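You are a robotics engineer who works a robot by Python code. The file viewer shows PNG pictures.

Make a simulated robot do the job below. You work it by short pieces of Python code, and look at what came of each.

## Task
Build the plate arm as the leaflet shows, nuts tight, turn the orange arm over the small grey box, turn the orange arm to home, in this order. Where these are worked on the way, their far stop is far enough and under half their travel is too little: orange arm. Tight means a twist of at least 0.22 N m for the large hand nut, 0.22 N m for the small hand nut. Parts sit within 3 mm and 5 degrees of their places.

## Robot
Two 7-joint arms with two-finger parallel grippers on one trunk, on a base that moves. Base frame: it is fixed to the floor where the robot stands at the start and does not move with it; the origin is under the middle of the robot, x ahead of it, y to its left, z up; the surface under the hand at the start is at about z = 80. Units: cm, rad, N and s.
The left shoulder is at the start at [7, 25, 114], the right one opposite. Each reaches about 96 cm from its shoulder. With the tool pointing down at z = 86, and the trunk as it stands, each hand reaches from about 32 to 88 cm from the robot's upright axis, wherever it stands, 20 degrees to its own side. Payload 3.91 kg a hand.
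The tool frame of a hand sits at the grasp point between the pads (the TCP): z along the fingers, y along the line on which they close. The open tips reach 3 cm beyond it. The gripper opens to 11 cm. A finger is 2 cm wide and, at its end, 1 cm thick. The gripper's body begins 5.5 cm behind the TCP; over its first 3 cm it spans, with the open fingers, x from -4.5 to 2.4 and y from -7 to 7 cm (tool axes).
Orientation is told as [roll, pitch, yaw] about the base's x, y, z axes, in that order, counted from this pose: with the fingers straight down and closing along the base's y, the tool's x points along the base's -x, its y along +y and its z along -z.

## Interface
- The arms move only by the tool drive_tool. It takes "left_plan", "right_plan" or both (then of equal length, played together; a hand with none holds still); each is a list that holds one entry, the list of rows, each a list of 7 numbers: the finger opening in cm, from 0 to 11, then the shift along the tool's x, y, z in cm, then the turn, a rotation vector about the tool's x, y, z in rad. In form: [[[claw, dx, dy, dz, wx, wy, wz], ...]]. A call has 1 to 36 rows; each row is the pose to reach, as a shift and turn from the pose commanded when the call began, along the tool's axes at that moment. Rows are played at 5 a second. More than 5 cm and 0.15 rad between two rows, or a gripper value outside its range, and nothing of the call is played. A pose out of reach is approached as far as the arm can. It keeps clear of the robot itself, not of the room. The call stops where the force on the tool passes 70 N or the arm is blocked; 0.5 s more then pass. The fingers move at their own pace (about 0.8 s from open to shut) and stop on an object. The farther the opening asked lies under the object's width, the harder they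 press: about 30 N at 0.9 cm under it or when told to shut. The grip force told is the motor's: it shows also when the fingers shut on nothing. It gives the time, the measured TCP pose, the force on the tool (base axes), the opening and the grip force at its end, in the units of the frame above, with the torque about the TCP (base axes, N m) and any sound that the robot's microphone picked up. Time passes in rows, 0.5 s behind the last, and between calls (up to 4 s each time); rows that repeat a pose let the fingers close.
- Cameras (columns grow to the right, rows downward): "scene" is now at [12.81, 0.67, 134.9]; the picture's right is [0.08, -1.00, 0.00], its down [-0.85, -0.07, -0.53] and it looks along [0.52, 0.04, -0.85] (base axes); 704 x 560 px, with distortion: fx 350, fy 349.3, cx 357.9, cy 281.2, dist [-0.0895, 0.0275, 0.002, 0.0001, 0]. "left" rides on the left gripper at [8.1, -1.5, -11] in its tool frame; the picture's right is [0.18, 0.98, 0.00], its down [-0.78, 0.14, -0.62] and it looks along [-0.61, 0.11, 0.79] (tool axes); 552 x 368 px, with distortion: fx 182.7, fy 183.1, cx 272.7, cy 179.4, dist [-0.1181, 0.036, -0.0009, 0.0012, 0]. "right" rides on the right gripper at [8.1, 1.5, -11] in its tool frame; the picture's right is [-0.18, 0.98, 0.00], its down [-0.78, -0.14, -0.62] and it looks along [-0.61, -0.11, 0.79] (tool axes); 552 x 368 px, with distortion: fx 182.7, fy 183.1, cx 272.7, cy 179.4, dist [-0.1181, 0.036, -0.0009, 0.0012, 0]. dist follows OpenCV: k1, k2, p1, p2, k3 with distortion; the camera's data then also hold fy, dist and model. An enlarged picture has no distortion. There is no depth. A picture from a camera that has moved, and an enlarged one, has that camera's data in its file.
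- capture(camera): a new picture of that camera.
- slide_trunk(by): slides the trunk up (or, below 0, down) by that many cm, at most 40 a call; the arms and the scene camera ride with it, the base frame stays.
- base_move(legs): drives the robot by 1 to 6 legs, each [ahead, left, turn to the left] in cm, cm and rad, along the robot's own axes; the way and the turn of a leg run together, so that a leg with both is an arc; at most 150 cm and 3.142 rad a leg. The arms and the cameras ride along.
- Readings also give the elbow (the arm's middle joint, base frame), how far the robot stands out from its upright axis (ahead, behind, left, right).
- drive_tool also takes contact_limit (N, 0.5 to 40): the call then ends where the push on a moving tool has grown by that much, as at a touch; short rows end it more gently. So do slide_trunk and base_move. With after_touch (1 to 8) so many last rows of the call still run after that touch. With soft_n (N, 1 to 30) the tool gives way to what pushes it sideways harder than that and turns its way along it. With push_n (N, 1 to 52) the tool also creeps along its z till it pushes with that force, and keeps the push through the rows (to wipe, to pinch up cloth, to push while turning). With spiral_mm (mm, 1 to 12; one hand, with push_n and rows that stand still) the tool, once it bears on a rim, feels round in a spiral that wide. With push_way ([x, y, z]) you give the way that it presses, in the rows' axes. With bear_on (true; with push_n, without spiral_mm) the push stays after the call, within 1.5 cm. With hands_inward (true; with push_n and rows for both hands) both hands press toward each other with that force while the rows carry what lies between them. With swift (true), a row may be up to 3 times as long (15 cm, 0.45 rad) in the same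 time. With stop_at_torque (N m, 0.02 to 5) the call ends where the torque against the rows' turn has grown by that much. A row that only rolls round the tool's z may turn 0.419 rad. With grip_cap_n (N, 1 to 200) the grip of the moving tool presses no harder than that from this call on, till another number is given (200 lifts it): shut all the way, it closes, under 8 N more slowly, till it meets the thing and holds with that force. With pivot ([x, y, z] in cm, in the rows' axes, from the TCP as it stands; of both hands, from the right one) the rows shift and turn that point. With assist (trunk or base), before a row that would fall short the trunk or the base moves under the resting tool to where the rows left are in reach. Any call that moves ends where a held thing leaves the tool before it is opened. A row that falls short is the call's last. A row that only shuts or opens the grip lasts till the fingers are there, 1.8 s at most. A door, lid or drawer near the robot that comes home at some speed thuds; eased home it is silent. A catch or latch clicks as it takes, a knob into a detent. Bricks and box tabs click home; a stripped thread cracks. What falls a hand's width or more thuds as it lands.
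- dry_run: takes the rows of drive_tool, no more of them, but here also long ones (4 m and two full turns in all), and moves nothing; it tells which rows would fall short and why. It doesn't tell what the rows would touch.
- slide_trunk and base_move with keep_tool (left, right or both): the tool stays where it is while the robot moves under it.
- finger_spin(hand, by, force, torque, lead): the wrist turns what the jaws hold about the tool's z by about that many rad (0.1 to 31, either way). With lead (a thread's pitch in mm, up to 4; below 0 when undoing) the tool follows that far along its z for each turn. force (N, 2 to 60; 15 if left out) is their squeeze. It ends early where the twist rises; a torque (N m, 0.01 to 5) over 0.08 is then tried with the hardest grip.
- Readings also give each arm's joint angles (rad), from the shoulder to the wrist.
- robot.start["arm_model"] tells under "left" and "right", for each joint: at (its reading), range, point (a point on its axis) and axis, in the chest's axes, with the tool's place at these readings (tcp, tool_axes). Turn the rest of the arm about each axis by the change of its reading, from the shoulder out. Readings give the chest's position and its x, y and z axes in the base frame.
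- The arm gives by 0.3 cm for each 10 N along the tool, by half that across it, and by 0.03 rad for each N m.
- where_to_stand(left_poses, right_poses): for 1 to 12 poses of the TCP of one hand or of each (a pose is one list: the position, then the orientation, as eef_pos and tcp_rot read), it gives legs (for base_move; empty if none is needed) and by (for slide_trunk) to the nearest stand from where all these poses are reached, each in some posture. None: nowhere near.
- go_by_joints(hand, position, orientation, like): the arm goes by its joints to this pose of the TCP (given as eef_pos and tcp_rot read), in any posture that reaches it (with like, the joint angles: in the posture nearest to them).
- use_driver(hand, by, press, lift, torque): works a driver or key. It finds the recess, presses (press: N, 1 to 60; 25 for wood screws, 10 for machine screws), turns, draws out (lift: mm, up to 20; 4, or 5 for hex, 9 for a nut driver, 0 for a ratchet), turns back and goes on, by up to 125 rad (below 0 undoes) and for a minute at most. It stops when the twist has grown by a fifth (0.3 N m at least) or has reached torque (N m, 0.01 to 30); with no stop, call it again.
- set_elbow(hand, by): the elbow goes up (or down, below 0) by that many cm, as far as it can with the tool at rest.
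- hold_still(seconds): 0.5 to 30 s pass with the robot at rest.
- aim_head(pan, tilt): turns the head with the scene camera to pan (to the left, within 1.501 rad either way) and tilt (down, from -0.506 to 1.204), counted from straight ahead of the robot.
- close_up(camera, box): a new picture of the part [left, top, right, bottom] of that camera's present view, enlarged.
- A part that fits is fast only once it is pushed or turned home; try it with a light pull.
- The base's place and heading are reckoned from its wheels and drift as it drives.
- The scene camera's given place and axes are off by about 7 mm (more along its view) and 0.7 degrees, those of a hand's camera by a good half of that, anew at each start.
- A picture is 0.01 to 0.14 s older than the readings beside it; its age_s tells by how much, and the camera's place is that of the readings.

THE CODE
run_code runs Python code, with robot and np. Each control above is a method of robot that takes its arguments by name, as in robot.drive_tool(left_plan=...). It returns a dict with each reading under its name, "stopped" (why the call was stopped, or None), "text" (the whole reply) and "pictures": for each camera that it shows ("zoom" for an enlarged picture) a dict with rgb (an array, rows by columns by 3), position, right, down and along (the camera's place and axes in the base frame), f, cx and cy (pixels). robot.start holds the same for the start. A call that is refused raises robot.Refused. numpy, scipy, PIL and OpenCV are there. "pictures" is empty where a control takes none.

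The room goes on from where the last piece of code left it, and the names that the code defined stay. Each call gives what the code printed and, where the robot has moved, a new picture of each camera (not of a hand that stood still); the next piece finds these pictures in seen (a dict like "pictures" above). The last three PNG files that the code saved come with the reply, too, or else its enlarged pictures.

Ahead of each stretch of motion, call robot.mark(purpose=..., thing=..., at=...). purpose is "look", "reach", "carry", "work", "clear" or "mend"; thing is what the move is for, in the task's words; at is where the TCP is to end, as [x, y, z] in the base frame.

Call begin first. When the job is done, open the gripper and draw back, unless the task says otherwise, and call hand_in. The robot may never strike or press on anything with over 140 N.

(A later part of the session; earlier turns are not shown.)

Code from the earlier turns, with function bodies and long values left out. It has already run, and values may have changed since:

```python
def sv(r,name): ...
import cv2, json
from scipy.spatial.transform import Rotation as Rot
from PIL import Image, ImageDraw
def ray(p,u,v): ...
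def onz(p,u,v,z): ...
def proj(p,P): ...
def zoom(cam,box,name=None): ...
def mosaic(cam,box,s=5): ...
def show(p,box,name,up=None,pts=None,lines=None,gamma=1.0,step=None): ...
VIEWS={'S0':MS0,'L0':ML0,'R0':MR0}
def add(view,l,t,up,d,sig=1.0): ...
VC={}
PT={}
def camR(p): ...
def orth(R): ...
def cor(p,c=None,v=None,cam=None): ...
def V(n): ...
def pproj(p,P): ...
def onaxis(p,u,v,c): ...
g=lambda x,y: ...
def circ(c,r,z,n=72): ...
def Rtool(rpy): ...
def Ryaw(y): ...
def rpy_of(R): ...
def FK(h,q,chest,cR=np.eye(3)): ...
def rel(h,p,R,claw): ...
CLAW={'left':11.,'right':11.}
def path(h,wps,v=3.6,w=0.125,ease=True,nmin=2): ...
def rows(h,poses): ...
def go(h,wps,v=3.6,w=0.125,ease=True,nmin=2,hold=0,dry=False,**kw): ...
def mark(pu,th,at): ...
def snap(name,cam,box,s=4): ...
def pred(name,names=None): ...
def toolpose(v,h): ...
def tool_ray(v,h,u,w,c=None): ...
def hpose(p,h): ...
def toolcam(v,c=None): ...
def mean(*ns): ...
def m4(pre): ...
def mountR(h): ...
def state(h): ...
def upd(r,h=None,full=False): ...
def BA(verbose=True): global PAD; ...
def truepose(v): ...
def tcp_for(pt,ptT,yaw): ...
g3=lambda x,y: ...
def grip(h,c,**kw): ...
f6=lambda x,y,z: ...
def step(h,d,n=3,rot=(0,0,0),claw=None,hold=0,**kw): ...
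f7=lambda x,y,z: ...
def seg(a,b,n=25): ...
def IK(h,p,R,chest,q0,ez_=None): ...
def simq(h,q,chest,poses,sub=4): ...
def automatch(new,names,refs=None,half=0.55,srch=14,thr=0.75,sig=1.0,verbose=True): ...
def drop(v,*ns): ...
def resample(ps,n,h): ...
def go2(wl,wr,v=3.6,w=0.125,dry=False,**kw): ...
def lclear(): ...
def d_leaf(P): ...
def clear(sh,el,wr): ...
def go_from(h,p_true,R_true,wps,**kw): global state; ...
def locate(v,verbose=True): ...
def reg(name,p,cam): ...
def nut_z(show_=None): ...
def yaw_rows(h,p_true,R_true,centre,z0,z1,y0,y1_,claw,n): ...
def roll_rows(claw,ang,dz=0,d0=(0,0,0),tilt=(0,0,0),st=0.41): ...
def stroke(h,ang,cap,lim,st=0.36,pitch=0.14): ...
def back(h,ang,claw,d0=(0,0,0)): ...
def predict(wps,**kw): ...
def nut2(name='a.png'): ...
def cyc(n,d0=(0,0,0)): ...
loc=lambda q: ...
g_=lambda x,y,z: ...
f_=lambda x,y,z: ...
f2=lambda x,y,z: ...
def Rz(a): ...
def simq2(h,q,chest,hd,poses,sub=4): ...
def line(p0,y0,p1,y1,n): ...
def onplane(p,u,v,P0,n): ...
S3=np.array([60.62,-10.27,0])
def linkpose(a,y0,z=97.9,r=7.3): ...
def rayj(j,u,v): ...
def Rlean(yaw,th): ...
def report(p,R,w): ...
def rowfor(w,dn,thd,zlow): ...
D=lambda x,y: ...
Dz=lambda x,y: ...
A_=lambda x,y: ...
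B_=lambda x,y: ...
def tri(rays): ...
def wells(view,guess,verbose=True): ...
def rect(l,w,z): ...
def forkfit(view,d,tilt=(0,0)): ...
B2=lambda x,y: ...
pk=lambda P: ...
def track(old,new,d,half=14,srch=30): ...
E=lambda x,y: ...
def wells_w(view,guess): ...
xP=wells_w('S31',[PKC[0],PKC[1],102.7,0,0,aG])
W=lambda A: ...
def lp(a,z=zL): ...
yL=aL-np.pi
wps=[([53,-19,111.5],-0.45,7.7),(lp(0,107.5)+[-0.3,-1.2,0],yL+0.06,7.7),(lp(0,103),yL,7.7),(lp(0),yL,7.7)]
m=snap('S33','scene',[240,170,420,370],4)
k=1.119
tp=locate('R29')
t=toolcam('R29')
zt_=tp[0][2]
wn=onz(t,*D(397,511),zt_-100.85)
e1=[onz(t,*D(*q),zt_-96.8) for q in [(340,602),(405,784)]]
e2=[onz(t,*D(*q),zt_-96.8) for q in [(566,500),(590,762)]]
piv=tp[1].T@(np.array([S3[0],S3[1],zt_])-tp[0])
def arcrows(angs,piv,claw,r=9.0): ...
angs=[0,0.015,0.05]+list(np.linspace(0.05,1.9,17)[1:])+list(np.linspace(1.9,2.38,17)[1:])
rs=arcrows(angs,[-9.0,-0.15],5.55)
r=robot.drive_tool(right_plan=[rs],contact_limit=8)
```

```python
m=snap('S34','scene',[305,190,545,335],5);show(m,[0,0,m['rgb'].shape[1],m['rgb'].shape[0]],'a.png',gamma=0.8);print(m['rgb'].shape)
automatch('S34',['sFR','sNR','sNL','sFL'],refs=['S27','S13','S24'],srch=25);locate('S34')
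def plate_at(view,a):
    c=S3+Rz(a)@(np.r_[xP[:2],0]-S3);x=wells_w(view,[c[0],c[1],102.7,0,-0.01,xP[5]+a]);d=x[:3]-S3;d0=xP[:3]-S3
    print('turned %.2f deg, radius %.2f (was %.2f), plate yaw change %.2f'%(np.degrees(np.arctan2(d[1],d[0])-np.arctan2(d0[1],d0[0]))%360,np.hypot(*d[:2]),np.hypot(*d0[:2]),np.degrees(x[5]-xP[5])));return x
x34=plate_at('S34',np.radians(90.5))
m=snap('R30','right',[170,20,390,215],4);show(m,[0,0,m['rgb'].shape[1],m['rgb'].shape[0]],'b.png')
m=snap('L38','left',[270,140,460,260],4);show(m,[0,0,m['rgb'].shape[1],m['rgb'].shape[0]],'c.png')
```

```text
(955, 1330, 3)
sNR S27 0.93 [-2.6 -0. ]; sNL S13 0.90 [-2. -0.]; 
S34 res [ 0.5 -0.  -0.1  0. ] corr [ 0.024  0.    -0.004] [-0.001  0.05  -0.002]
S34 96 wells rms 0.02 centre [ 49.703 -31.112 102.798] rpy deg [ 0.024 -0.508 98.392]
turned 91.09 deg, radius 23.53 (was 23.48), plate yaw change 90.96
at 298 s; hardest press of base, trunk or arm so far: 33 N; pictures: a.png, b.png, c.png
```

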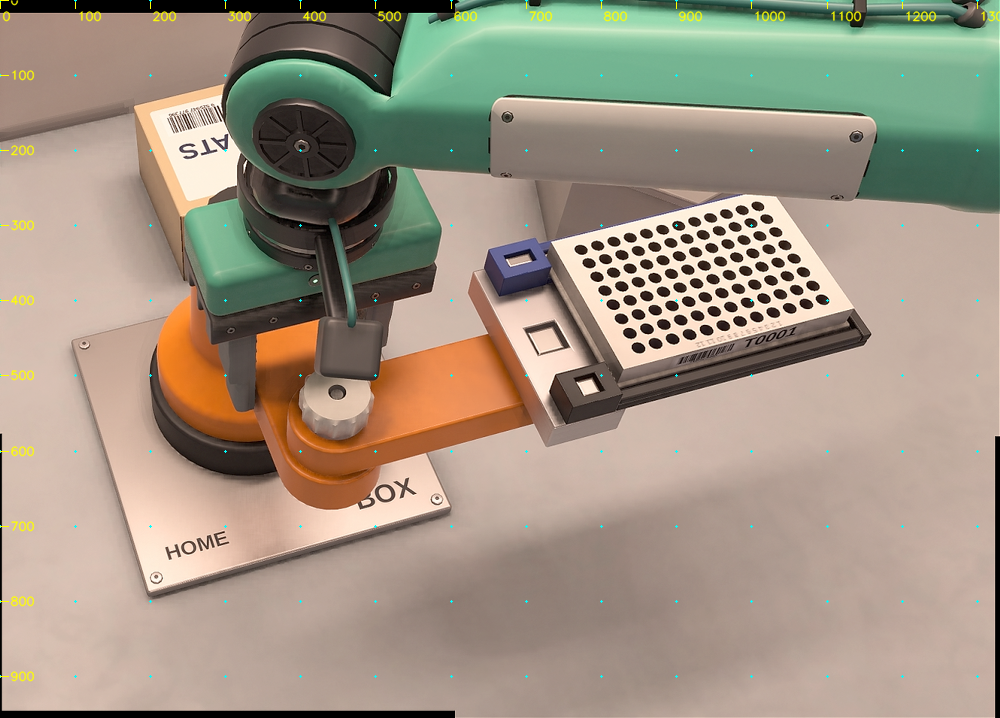

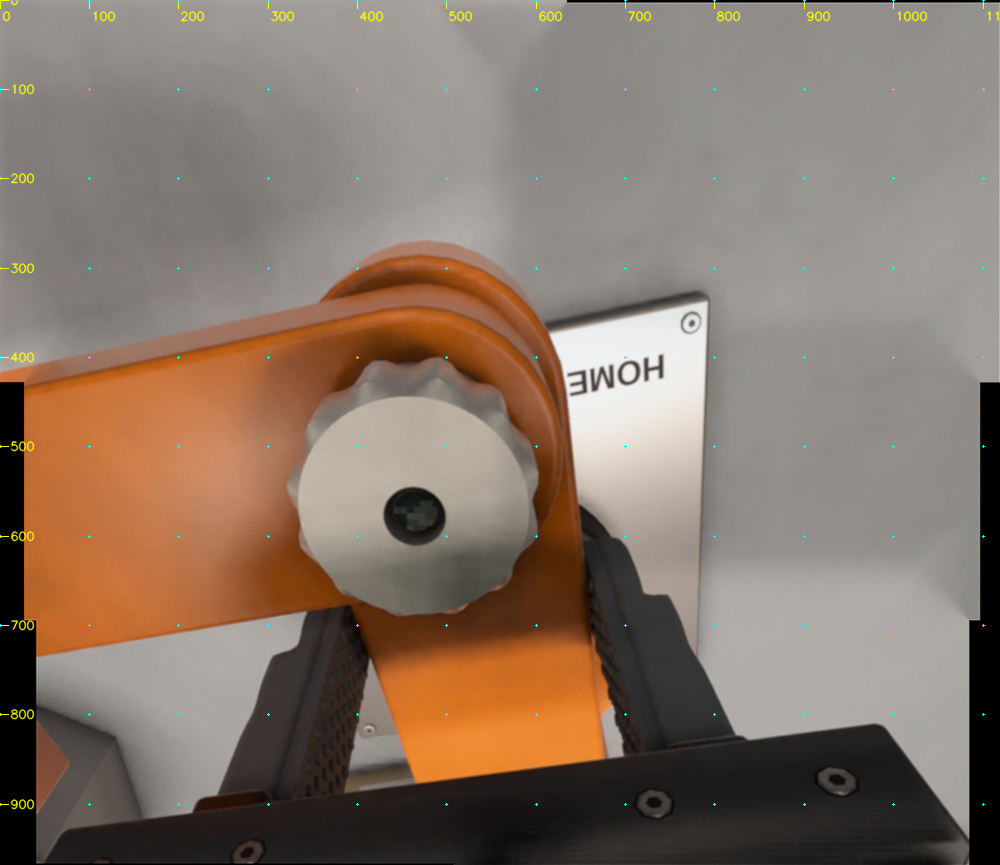

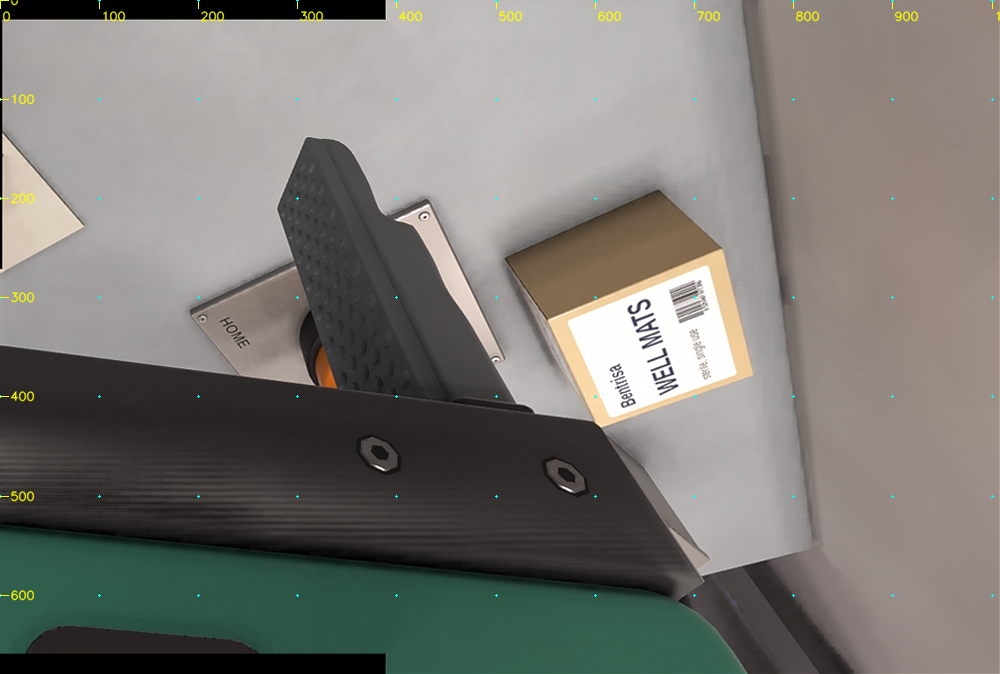

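```python
t=toolcam('R30');k=1.119;z0=98.05
wn=onz(t,*D(414.5,516),z0-100.85);e2=[onz(t,*D(*q),z0-96.8) for q in [(581,510),(605,760)]];e1=[onz(t,*D(*q),z0-96.8) for q in [(355,606),(416,783)]];print(wn,e1,e2)
rs=arcrows(np.arange(1,13)*0.012,[-9.0,0.0],5.55)
mark('work','orange arm',lp(1.75))
r=robot.drive_tool(right_plan=[rs],contact_limit=12);upd(r,'right')
m=snap('S35','scene',[305,190,545,335],5);VC['S35']=VC['S34'];x35=plate_at('S35',np.radians(91.5))
```

```text
[ 4.802  0.019 -2.8  ] [array([ 1.198, -2.472,  1.25 ]), array([-4.744, -2.436,  1.25 ])] [array([2.601, 2.749, 1.25 ]), array([-4.788,  2.869,  1.25 ])]
t 300.5 stopped: stopped in row 10 (right hand): the force on the tool changed by as much as was asked; the commanded pose now lies on the row's line, as far along as the tool got | right [ 51.69  -11.676  98.042] [ 0.008 -0.004  0.22 ] F [1.0, 4.4, -0.8] T [0.07, -0.03, -0.09] w 5.65 g 2.5
   q [1.333, 0.318, -1.682, 1.688, 1.316, -1.403, 0.951] elbow [35.04, -45.01, 123.39] chest [0.53, 0.16, 132.71] read [51.59, -11.76, 98.05]
    right joints allow a turn about the tool's z of: [2.094, -3.84] / hardest press of base, trunk or arm so far: 33 N / stopped in row 10 (right hand): the force on the tool changed by as much as was asked; the commanded pose now lies on the row's line, as far along as the tool got
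S35 96 wells rms 0.04 centre [ 49.943 -31.239 102.806] rpy deg [ 0.013 -0.509 99.08 ]
turned 91.75 deg, radius 23.53 (was 23.48), plate yaw change 91.65
at 301 s; hardest press of base, trunk or arm so far: 33 N; pictures: scene, right, 1242_zoom.png, 1243_zoom.png, 1244_zoom.png
```

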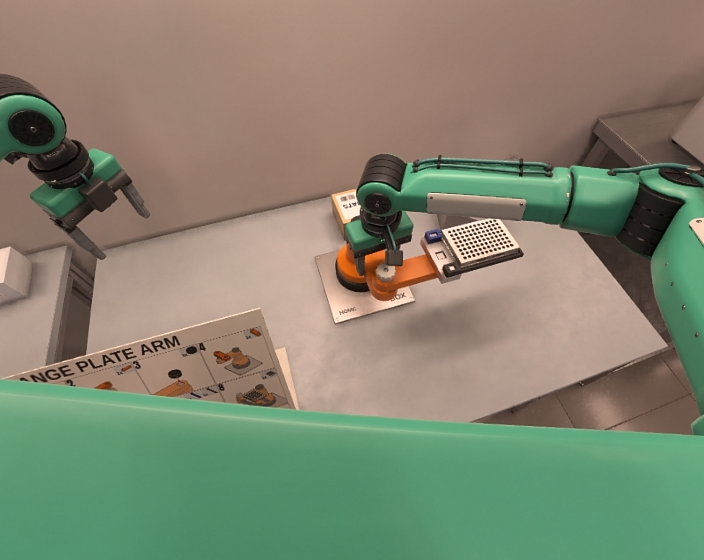

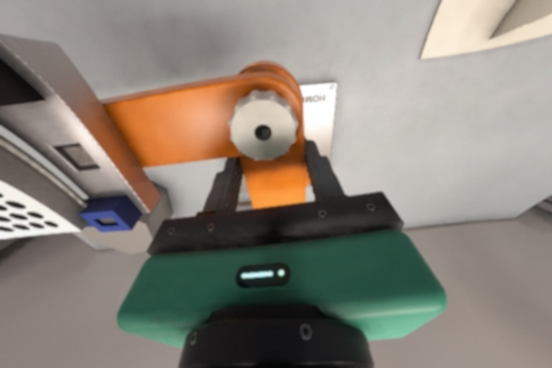

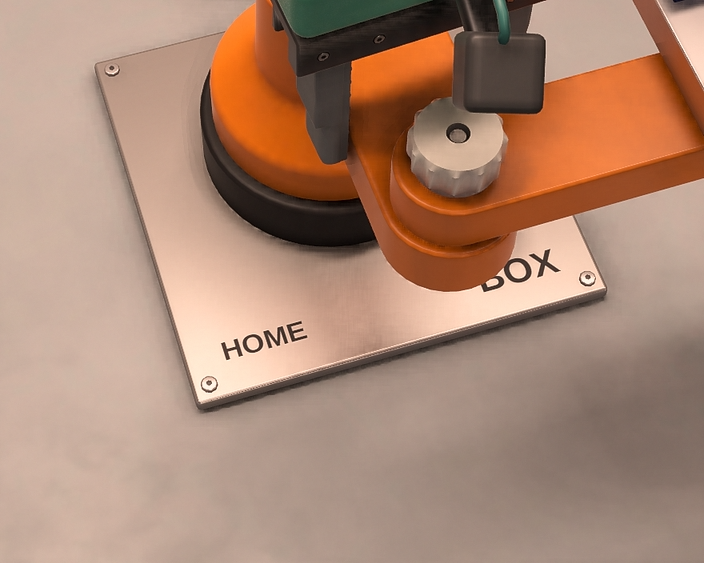

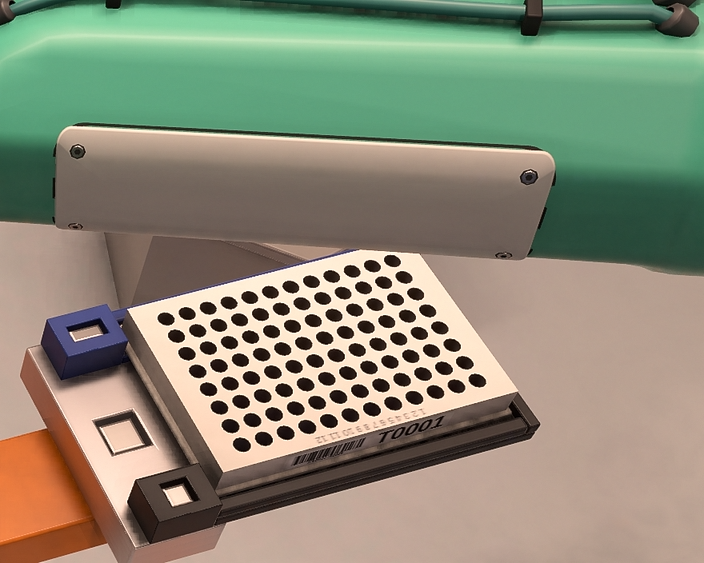

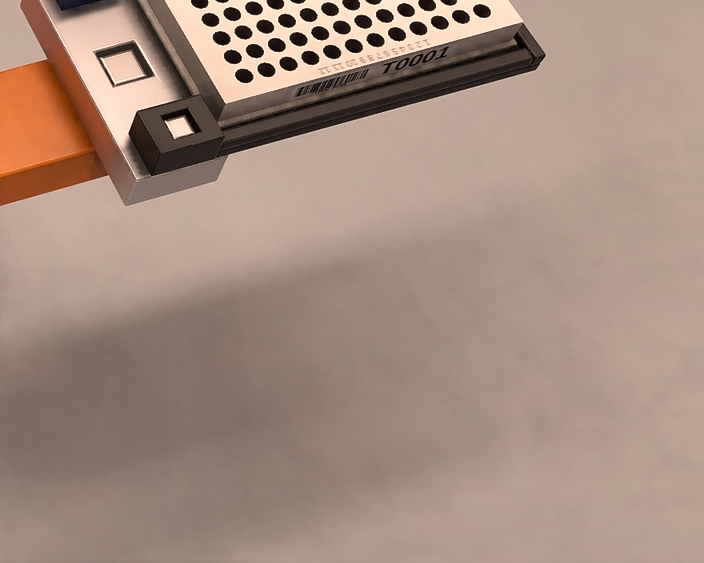

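```python
m=snap('R31','right',[170,20,390,215],4);show(m,[0,0,m['rgb'].shape[1],m['rgb'].shape[0]],'a.png')
automatch('R31',['sNL','sNR','sFR','sFL'],srch=25,thr=0.6)
print(pred('R31',['sNL','sNR','sFR','sFL']))
print(np.degrees(np.arctan2(*(PT['sFL']-PT['sNL'])[[1,0]])),np.degrees(np.arctan2(*(PT['sFR']-PT['sNR'])[[1,0]])),np.degrees(np.arctan2(*(PT['sNL']-PT['sNR'])[[1,0]])),np.degrees(np.arctan2(*(PT['sFL']-PT['sFR'])[[1,0]])))
```

```text
sNL R0 0.89 [ 4.3 -2.8]; 
{'sNL': array([774.584, 382.813]), 'sNR': array([268.363, 439.467]), 'sFR': array([381.066, 809.024]), 'sFL': array([735.848, 778.476])}
8.349209887121358 8.30998144118595 98.34579066637403 98.33864363474726
at 301 s; hardest press of base, trunk or arm so far: 33 N; pictures: a.png
```

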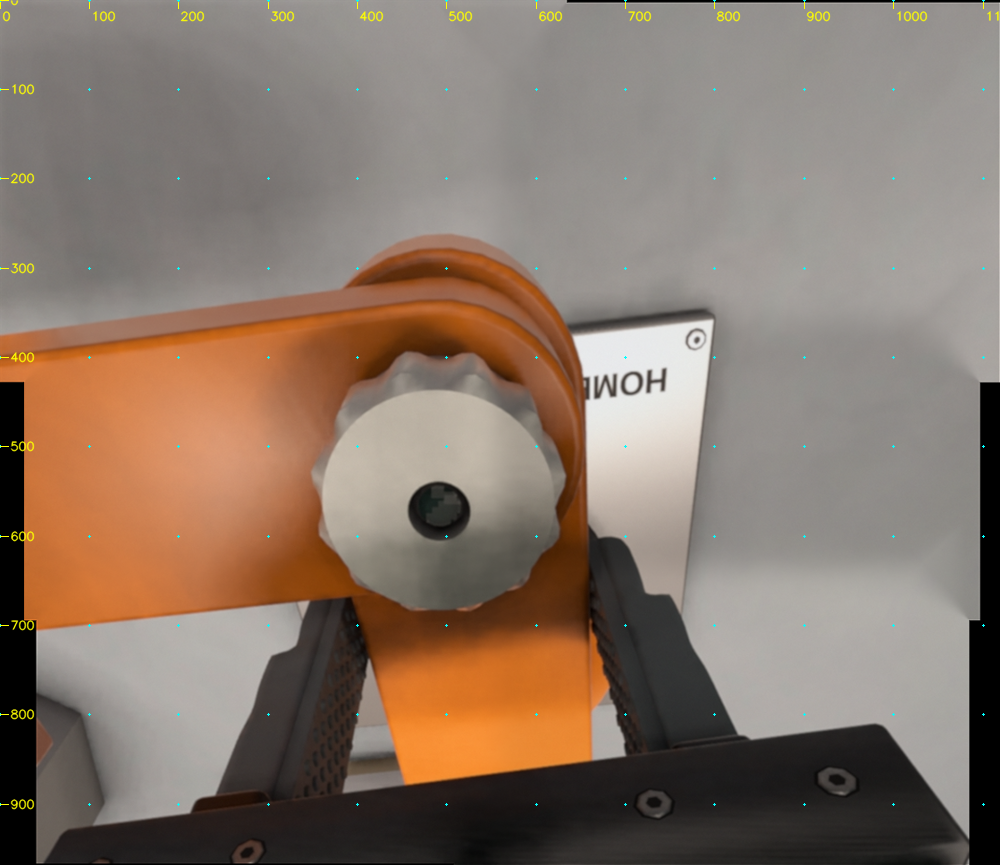

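```python
t=toolcam('R31');k=1.119;z0=98.05
wn=onz(t,*D(439,511),z0-100.85);e2=np.array([onz(t,*D(*q),z0-96.8) for q in [(588.5,530),(591.5,762)]]);e1=np.array([onz(t,*D(*q),z0-96.8) for q in [(353,597),(403,785)]]);print(wn,e1,e2)
ph=[np.arctan2(*(e[0]-e[1])[[1,0]]) for e in(e1,e2)];print(np.degrees(ph))
p0,R0_=state('right');pv=R0_.T@(np.array([S3[0],S3[1],p0[2]])-p0)
ph0=float(np.mean(ph));mid=(e1.mean(0)+e2.mean(0))/2;u=np.array([np.cos(ph0),np.sin(ph0)])
piv=mid[:2]+u*((wn[:2]-mid[:2])@u-13.9);print('pivot',piv,'by readings',pv,'yaw says',np.degrees(rpy_of(R0_)[2])-9.2)
tot=np.radians(99.08-8.35+1.0)
angs=[0.012,0.04,0.09]+list(np.linspace(0.09,tot-0.13,13)[1:])+[tot-x for x in(0.09,0.06,0.04,0.025,0.012,0)]
rs=[]
for i,a in enumerate(angs):
    b=ph0+a;yaw=a+ph0*min(1,(i+1)/3)
    rs.append([5.55,float(piv[0]+9*np.cos(b)),float(piv[1]+9*np.sin(b)),0,0,0,float(yaw)])
print(np.round(rs[:4],3),np.round(rs[-1],3),len(rs))
assert np.linalg.norm(piv-pv[:2])<0.5 and np.hypot(*rs[0][1:3])<0.6
mark('work','orange arm',lp(0))
r=robot.drive_tool(right_plan=[rs],contact_limit=8);upd(r,'right')
m=snap('S36','scene',[240,210,420,390],6);automatch('S36',['sFR','sNR'],refs=['S27'],srch=25);locate('S36');x36=plate_at('S36',np.radians(0.9))
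show(m,[0,0,m['rgb'].shape[1],m['rgb'].shape[0]],'a.png',gamma=0.8)
```

```text
[ 4.815  0.373 -2.8  ] [[ 1.434 -2.449  1.25 ]
 [-4.757 -2.816  1.25 ]] [[ 2.129  2.872  1.25 ]
 [-4.799  2.499  1.25 ]]
[3.395 3.079]
pivot [-9.064 -0.402] by readings [-9.022 -0.576  0.033] yaw says 3.399378427460263
[[ 5.55  -0.085  0.214  0.     0.     0.     0.031]
 [ 5.55  -0.106  0.466  0.     0.     0.     0.078]
 [ 5.55  -0.16   0.912  0.     0.     0.     0.146]
 [ 5.55  -0.37   1.926  0.     0.     0.     0.262]] [ 5.55  -9.843  8.565  0.     0.     0.     1.657] 21
t 307.6 stopped: None | right [59.275 -1.206 98.192] [-0.002 -0.002 -1.422] F [-2.7, -1.3, -1.1] T [-0.04, 0.01, 0.01] w 5.6 g 1.3
   q [1.241, -0.014, -1.522, 1.257, 1.237, -1.52, 2.461] elbow [38.28, -32.18, 119.86] chest [0.5, 0.11, 132.71] read [59.24, -1.23, 98.05]
    right joints allow a turn about the tool's z of: [0.524, -5.411] / heard: click / hardest press of base, trunk or arm so far: 33 N
sFR S27 0.96 [-1.5 -0. ]; sNR S27 0.93 [-1.4  0.4]; 
S36 res [ 0.2  0.2  0.  -0.3] corr [ 0.013 -0.003  0.001] [0.003 0.028 0.   ]
S36 96 wells rms 0.06 centre [ 39.738   0.507 102.76 ] rpy deg [ 0.092 -0.681  8.955]
turned 1.44 deg, radius 23.50 (was 23.48), plate yaw change 1.52
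at 308 s; hardest press of base, trunk or arm so far: 33 N; pictures: scene, right, a.png
```

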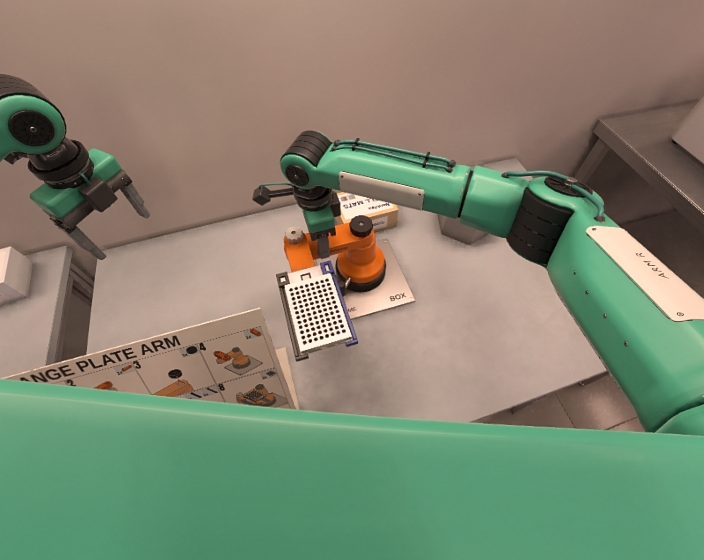

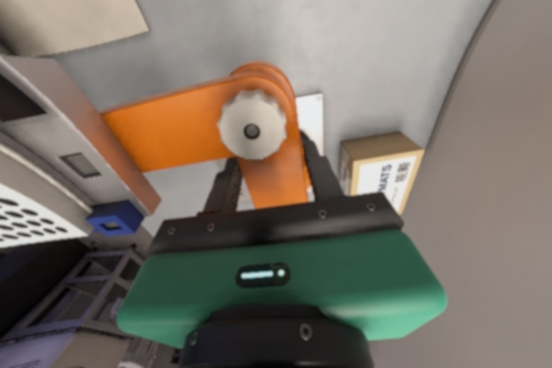

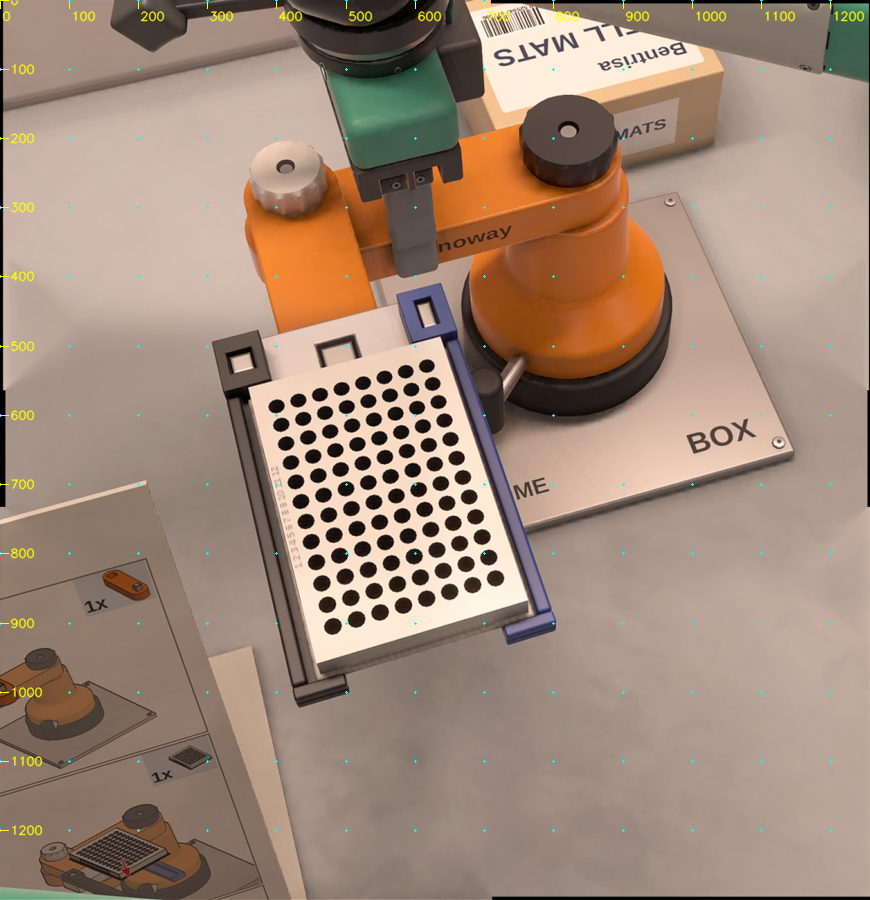

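```python
a=0.015
r=robot.drive_tool(right_plan=[[[5.55,-9+9*np.cos(a*f),9*np.sin(a*f),0,0,0,a*f] for f in(0.5,1)]],contact_limit=8);upd(r,'right')
m=snap('S37','scene',[240,210,420,390],6);automatch('S37',['sFR','sNR'],refs=['S27'],srch=25,verbose=False);locate('S37');x37=plate_at('S37',np.radians(0.7))
if 7.2<np.degrees(x37[5])<8.6:
    mark('clear','orange arm',[52,-27,113])
    p0,R0_=state('right');y0=rpy_of(R0_)[2];CLAW['right']=7.7
    ps=path('right',[(p0+[0,0,4],y0,7.7),(p0+[-0.8,-2.5,10],y0+0.05,8.5),([52,-27,113],-1.0,9.5)],v=3.6)
    r=robot.drive_tool(right_plan=[[[7.7,0,0,0,0,0,0]]+rows('right',ps)[0]]);CLAW['right']=9.5;upd(r,'right')
    m=snap('S38','scene',[240,190,420,390],6);automatch('S38',['sFR','sNR'],refs=['S27'],srch=25,verbose=False);locate('S38');x38=plate_at('S38',np.radians(0.7))
show(m,[0,0,m['rgb'].shape[1],m['rgb'].shape[0]],'a.png',gamma=0.8)
```

```text
t 308.6 stopped: None | right [59.202 -1.353 98.186] [-0.003 -0.001 -1.436] F [-3.2, -2.4, -1.0] T [-0.02, 0.0, 0.05] w 5.64 g 2.5
   q [1.239, -0.014, -1.52, 1.255, 1.237, -1.522, 2.471] elbow [38.44, -32.17, 119.88] chest [0.48, 0.13, 132.7] read [59.25, -1.27, 98.05]
    right joints allow a turn about the tool's z of: [0.524, -5.411] / hardest press of base, trunk or arm so far: 33 N

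S37 res [ 0.2  0.2  0.1 -0.2] corr [ 0.018 -0.003 -0.   ] [0.004 0.039 0.   ]
S37 96 wells rms 0.06 centre [ 39.754   0.533 102.755] rpy deg [ 0.073 -0.667  8.9  ]
turned 1.36 deg, radius 23.50 (was 23.48), plate yaw change 1.47
at 309 s; hardest press of base, trunk or arm so far: 33 N; pictures: scene, a.png
```

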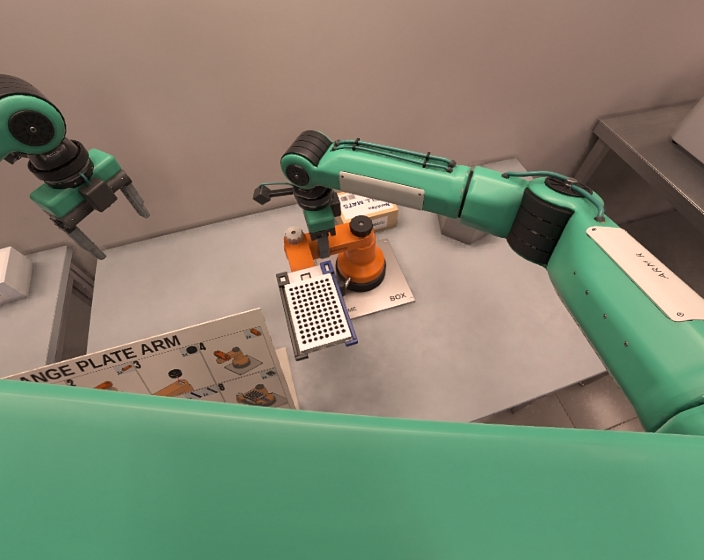

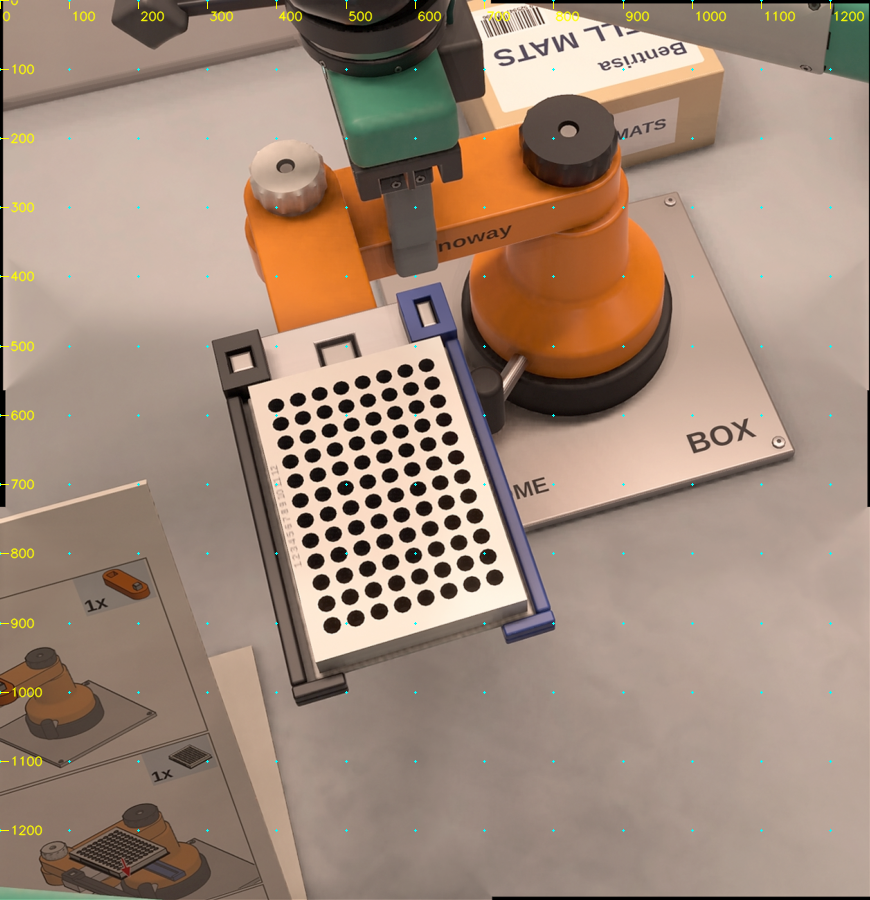

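```python
a=0.021
r=robot.drive_tool(right_plan=[[[5.55,-9+9*np.cos(a*f),9*np.sin(a*f),0,0,0,a*f*0.6] for f in(0.5,1)]],contact_limit=6);upd(r,'right')
m=snap('S37','scene',[240,210,420,390],6);automatch('S37',['sFR','sNR'],refs=['S27'],srch=25,verbose=False);locate('S37');x37=plate_at('S37',np.radians(0.9))
mark('clear','orange arm',[52,-27,113])
p0,R0_=state('right');y0=rpy_of(R0_)[2];CLAW['right']=7.7
ps=path('right',[(p0+[0,0,4],y0,7.7),(p0+[-0.8,-2.5,10],y0+0.05,8.5),([52,-27,113],-1.0,9.5)],v=3.6)
r=robot.drive_tool(right_plan=[[[7.7,0,0,0,0,0,0]]+rows('right',ps)[0]]);CLAW['right']=9.5;upd(r,'right')
m=snap('S38','scene',[240,190,420,390],6);automatch('S38',['sFR','sNR'],refs=['S27'],srch=25,verbose=False);locate('S38');x38=plate_at('S38',np.radians(0.9))
show(m,[0,0,m['rgb'].shape[1],m['rgb'].shape[0]],'a.png',gamma=0.8)
```

```text
t 309.4 stopped: None | right [59.325 -1.424 98.129] [-0.     0.001 -1.448] F [-7.5, -5.4, 1.1] T [-0.07, 0.16, 0.21] w 5.72 g 4.1
   q [1.237, -0.016, -1.517, 1.251, 1.234, -1.52, 2.48] elbow [38.3, -32.43, 119.8] chest [0.41, -0.03, 132.72] read [59.33, -1.42, 97.91]
    right joints allow a turn about the tool's z of: [0.524, -5.411] / hardest press of base, trunk or arm so far: 33 N

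S37 res [ 0.2  0.2  0.2 -0.2] corr [ 0.019 -0.003 -0.001] [ 0.003  0.039 -0.   ]
S37 96 wells rms 0.06 centre [ 39.797   0.605 102.748] rpy deg [ 0.065 -0.657  8.711]
turned 1.16 deg, radius 23.49 (was 23.48), plate yaw change 1.28
t 313.9 stopped: None | right [ 52.31  -26.789 113.099] [ 0.005 -0.003 -1.006] F [-0.1, -1.0, -0.1] T [-0.04, -0.02, -0.03] w 9.51 g 0.0
   q [1.395, 0.628, -1.356, 1.812, 1.449, -1.707, 1.932] elbow [28.07, -54.77, 127.26] chest [0.35, -0.04, 132.69] read [52.22, -26.79, 112.9]
    right joints allow a turn about the tool's z of: [1.047, -4.887] / hardest press of base, trunk or arm so far: 33 N

S38 res [ 0.1  0.4  0.2 -0.3] corr [ 0.02  -0.     0.001] [-0.004  0.041 -0.002]
S38 96 wells rms 0.06 centre [ 39.797   0.661 102.784] rpy deg [-0.061 -0.585  8.548]
turned 1.04 deg, radius 23.52 (was 23.48), plate yaw change 1.12
at 314 s; hardest press of base, trunk or arm so far: 33 N; pictures: scene, right, a.png
```

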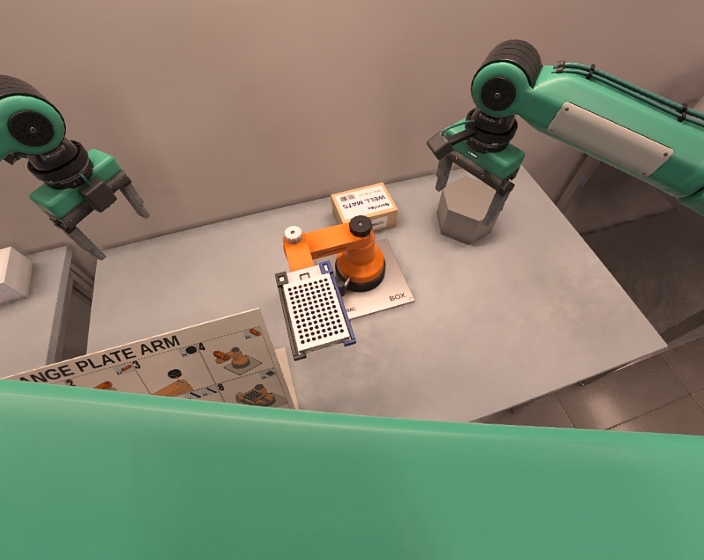

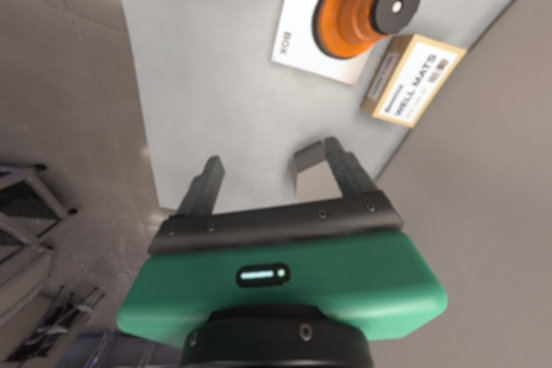

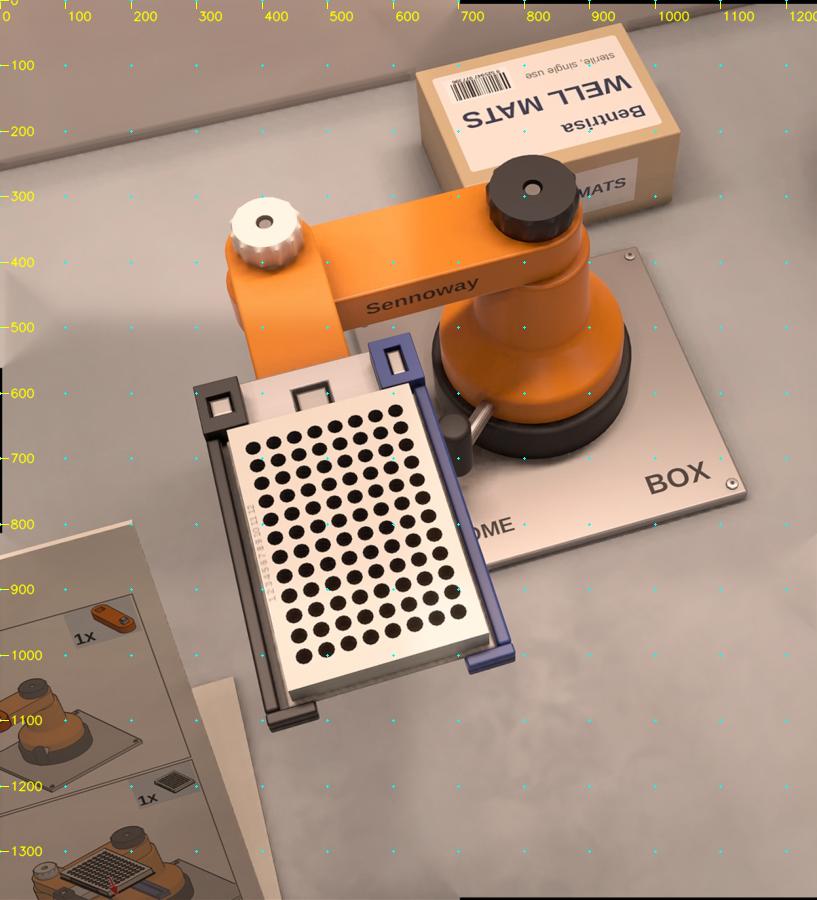

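```python
def rectify(view,c,z,half,ang=0,s=60):
    g=np.arange(-half*s,half*s)/s;X,Y=np.meshgrid(-g,-g,indexing='ij');P=np.c_[X.ravel(),Y.ravel(),0*X.ravel()]@Rz(ang).T+[c[0],c[1],z]
    uv=pproj(V(view),P).astype(np.float32);im=cv2.remap(VIEWS[view]['rgb'],uv[:,0].reshape(X.shape),uv[:,1].reshape(X.shape),cv2.INTER_CUBIC)
    return (255*(im/255.)**0.55).astype(np.uint8)
da=x38[5]-xP[5];W0=np.array([58.716,3.536,0]);W1=S3+Rz(da)@(W0-S3)
Image.fromarray(np.vstack([np.hstack([rectify('S31',S3,98.5,4,0),rectify('S38',S3,98.5,4,0)]),np.hstack([rectify('S31',W0,100.85,4,0),rectify('S38',W1,100.85,4,da)])])).save('a.png')
p=V('S38');RP=Rot.from_euler('xyz',x38[3:]).as_matrix();W=lambda A:x38[:3]+np.array(A,float)@RP.T
L=[pproj(p,W(rect(6.15,4.05,0)))]
for s in(-1,1):
    L.append(pproj(p,W([[6.5,3*s,-0.42],[9.1,3*s,-0.42],[9.1,5*s,-0.42],[6.5,5*s,-0.42]])))
    L.append(pproj(p,W([[-6.5,3.08*s,-1.04],[-6.5,5*s,-1.04],[-6.95,5*s,-1.04],[-6.95,3.08*s,-1.04],[-6.5,3.08*s,-1.04]])))
show(VIEWS['S38'],[260,480,820,1130],'b.png',gamma=0.7,lines=L)
Hh=np.array([53.1,-4.6]);Image.fromarray(np.hstack([rectify('S31',Hh,88.1,4),rectify('S38',Hh,88.1,4)])).save('c.png')
print('leaflet corner',onz(p,132*1257/845*0+200,795,106.1),onz(V('S27'),159.5*1.248,504*1.248,106.1))
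```

```text
leaflet corner [ 39.605   8.913 106.1  ] [ 39.592   8.854 106.1  ]
at 314 s; hardest press of base, trunk or arm so far: 33 N; pictures: a.png, b.png, c.png
```

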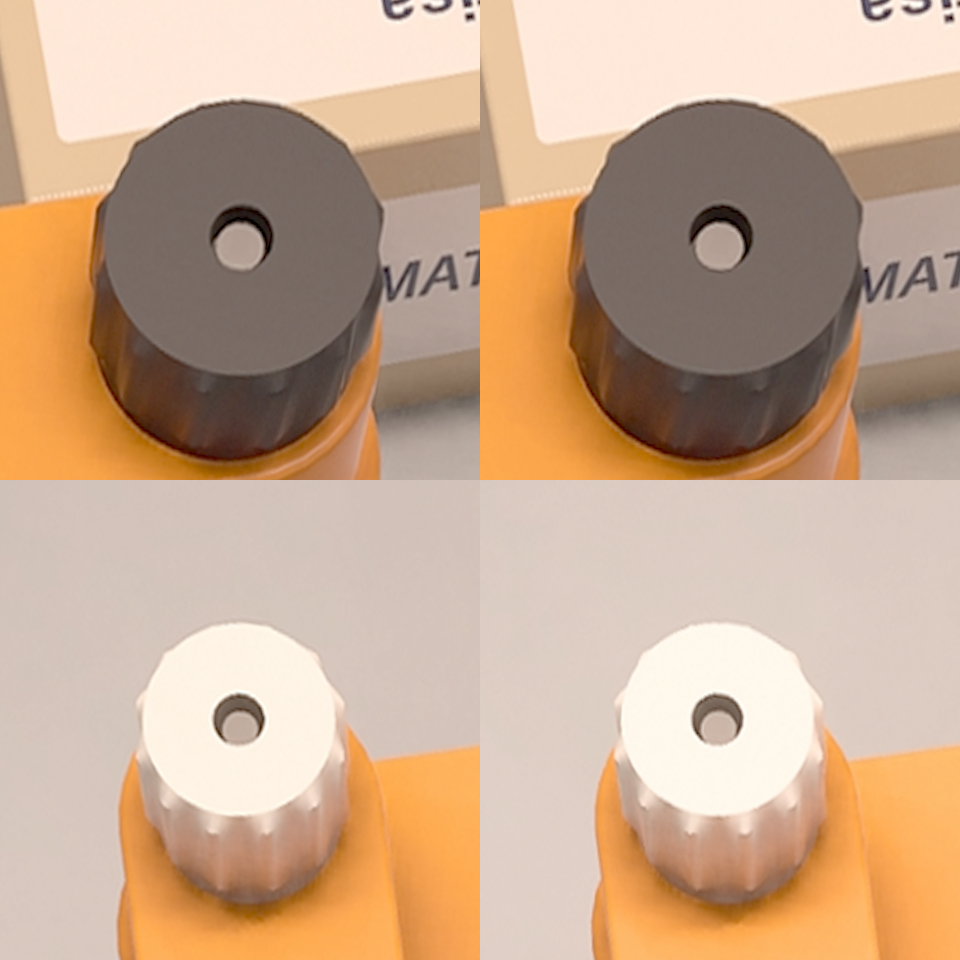

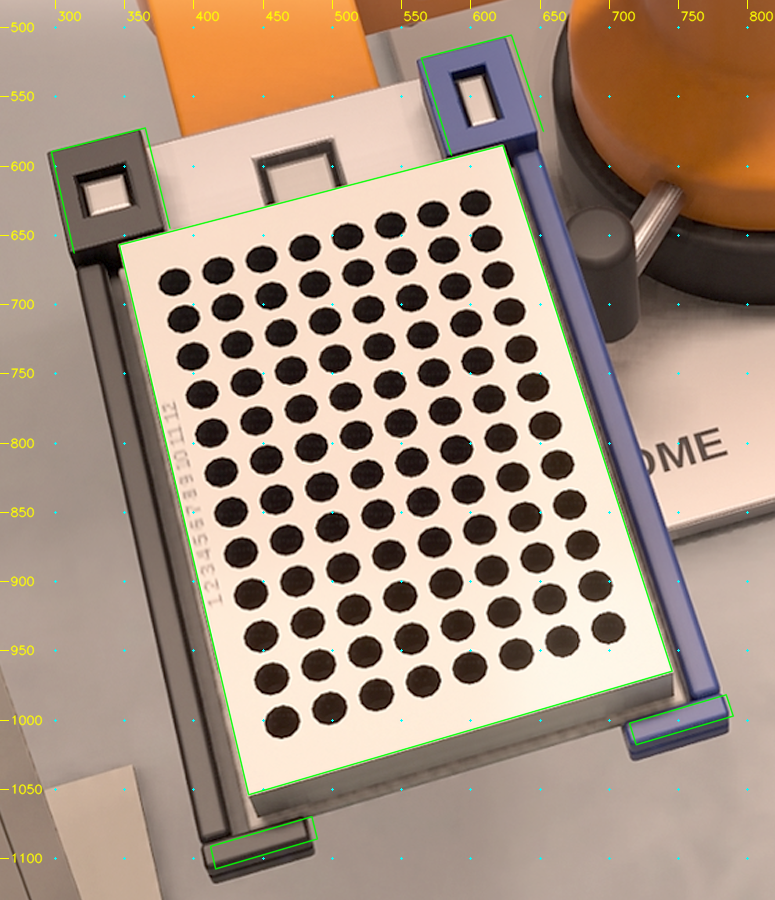

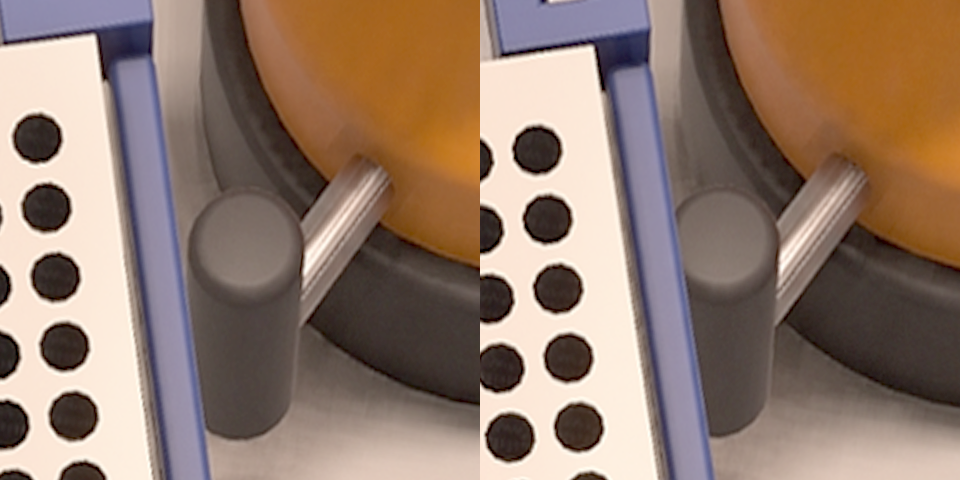

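Request:
hand_in()

```text
Handed in.
```

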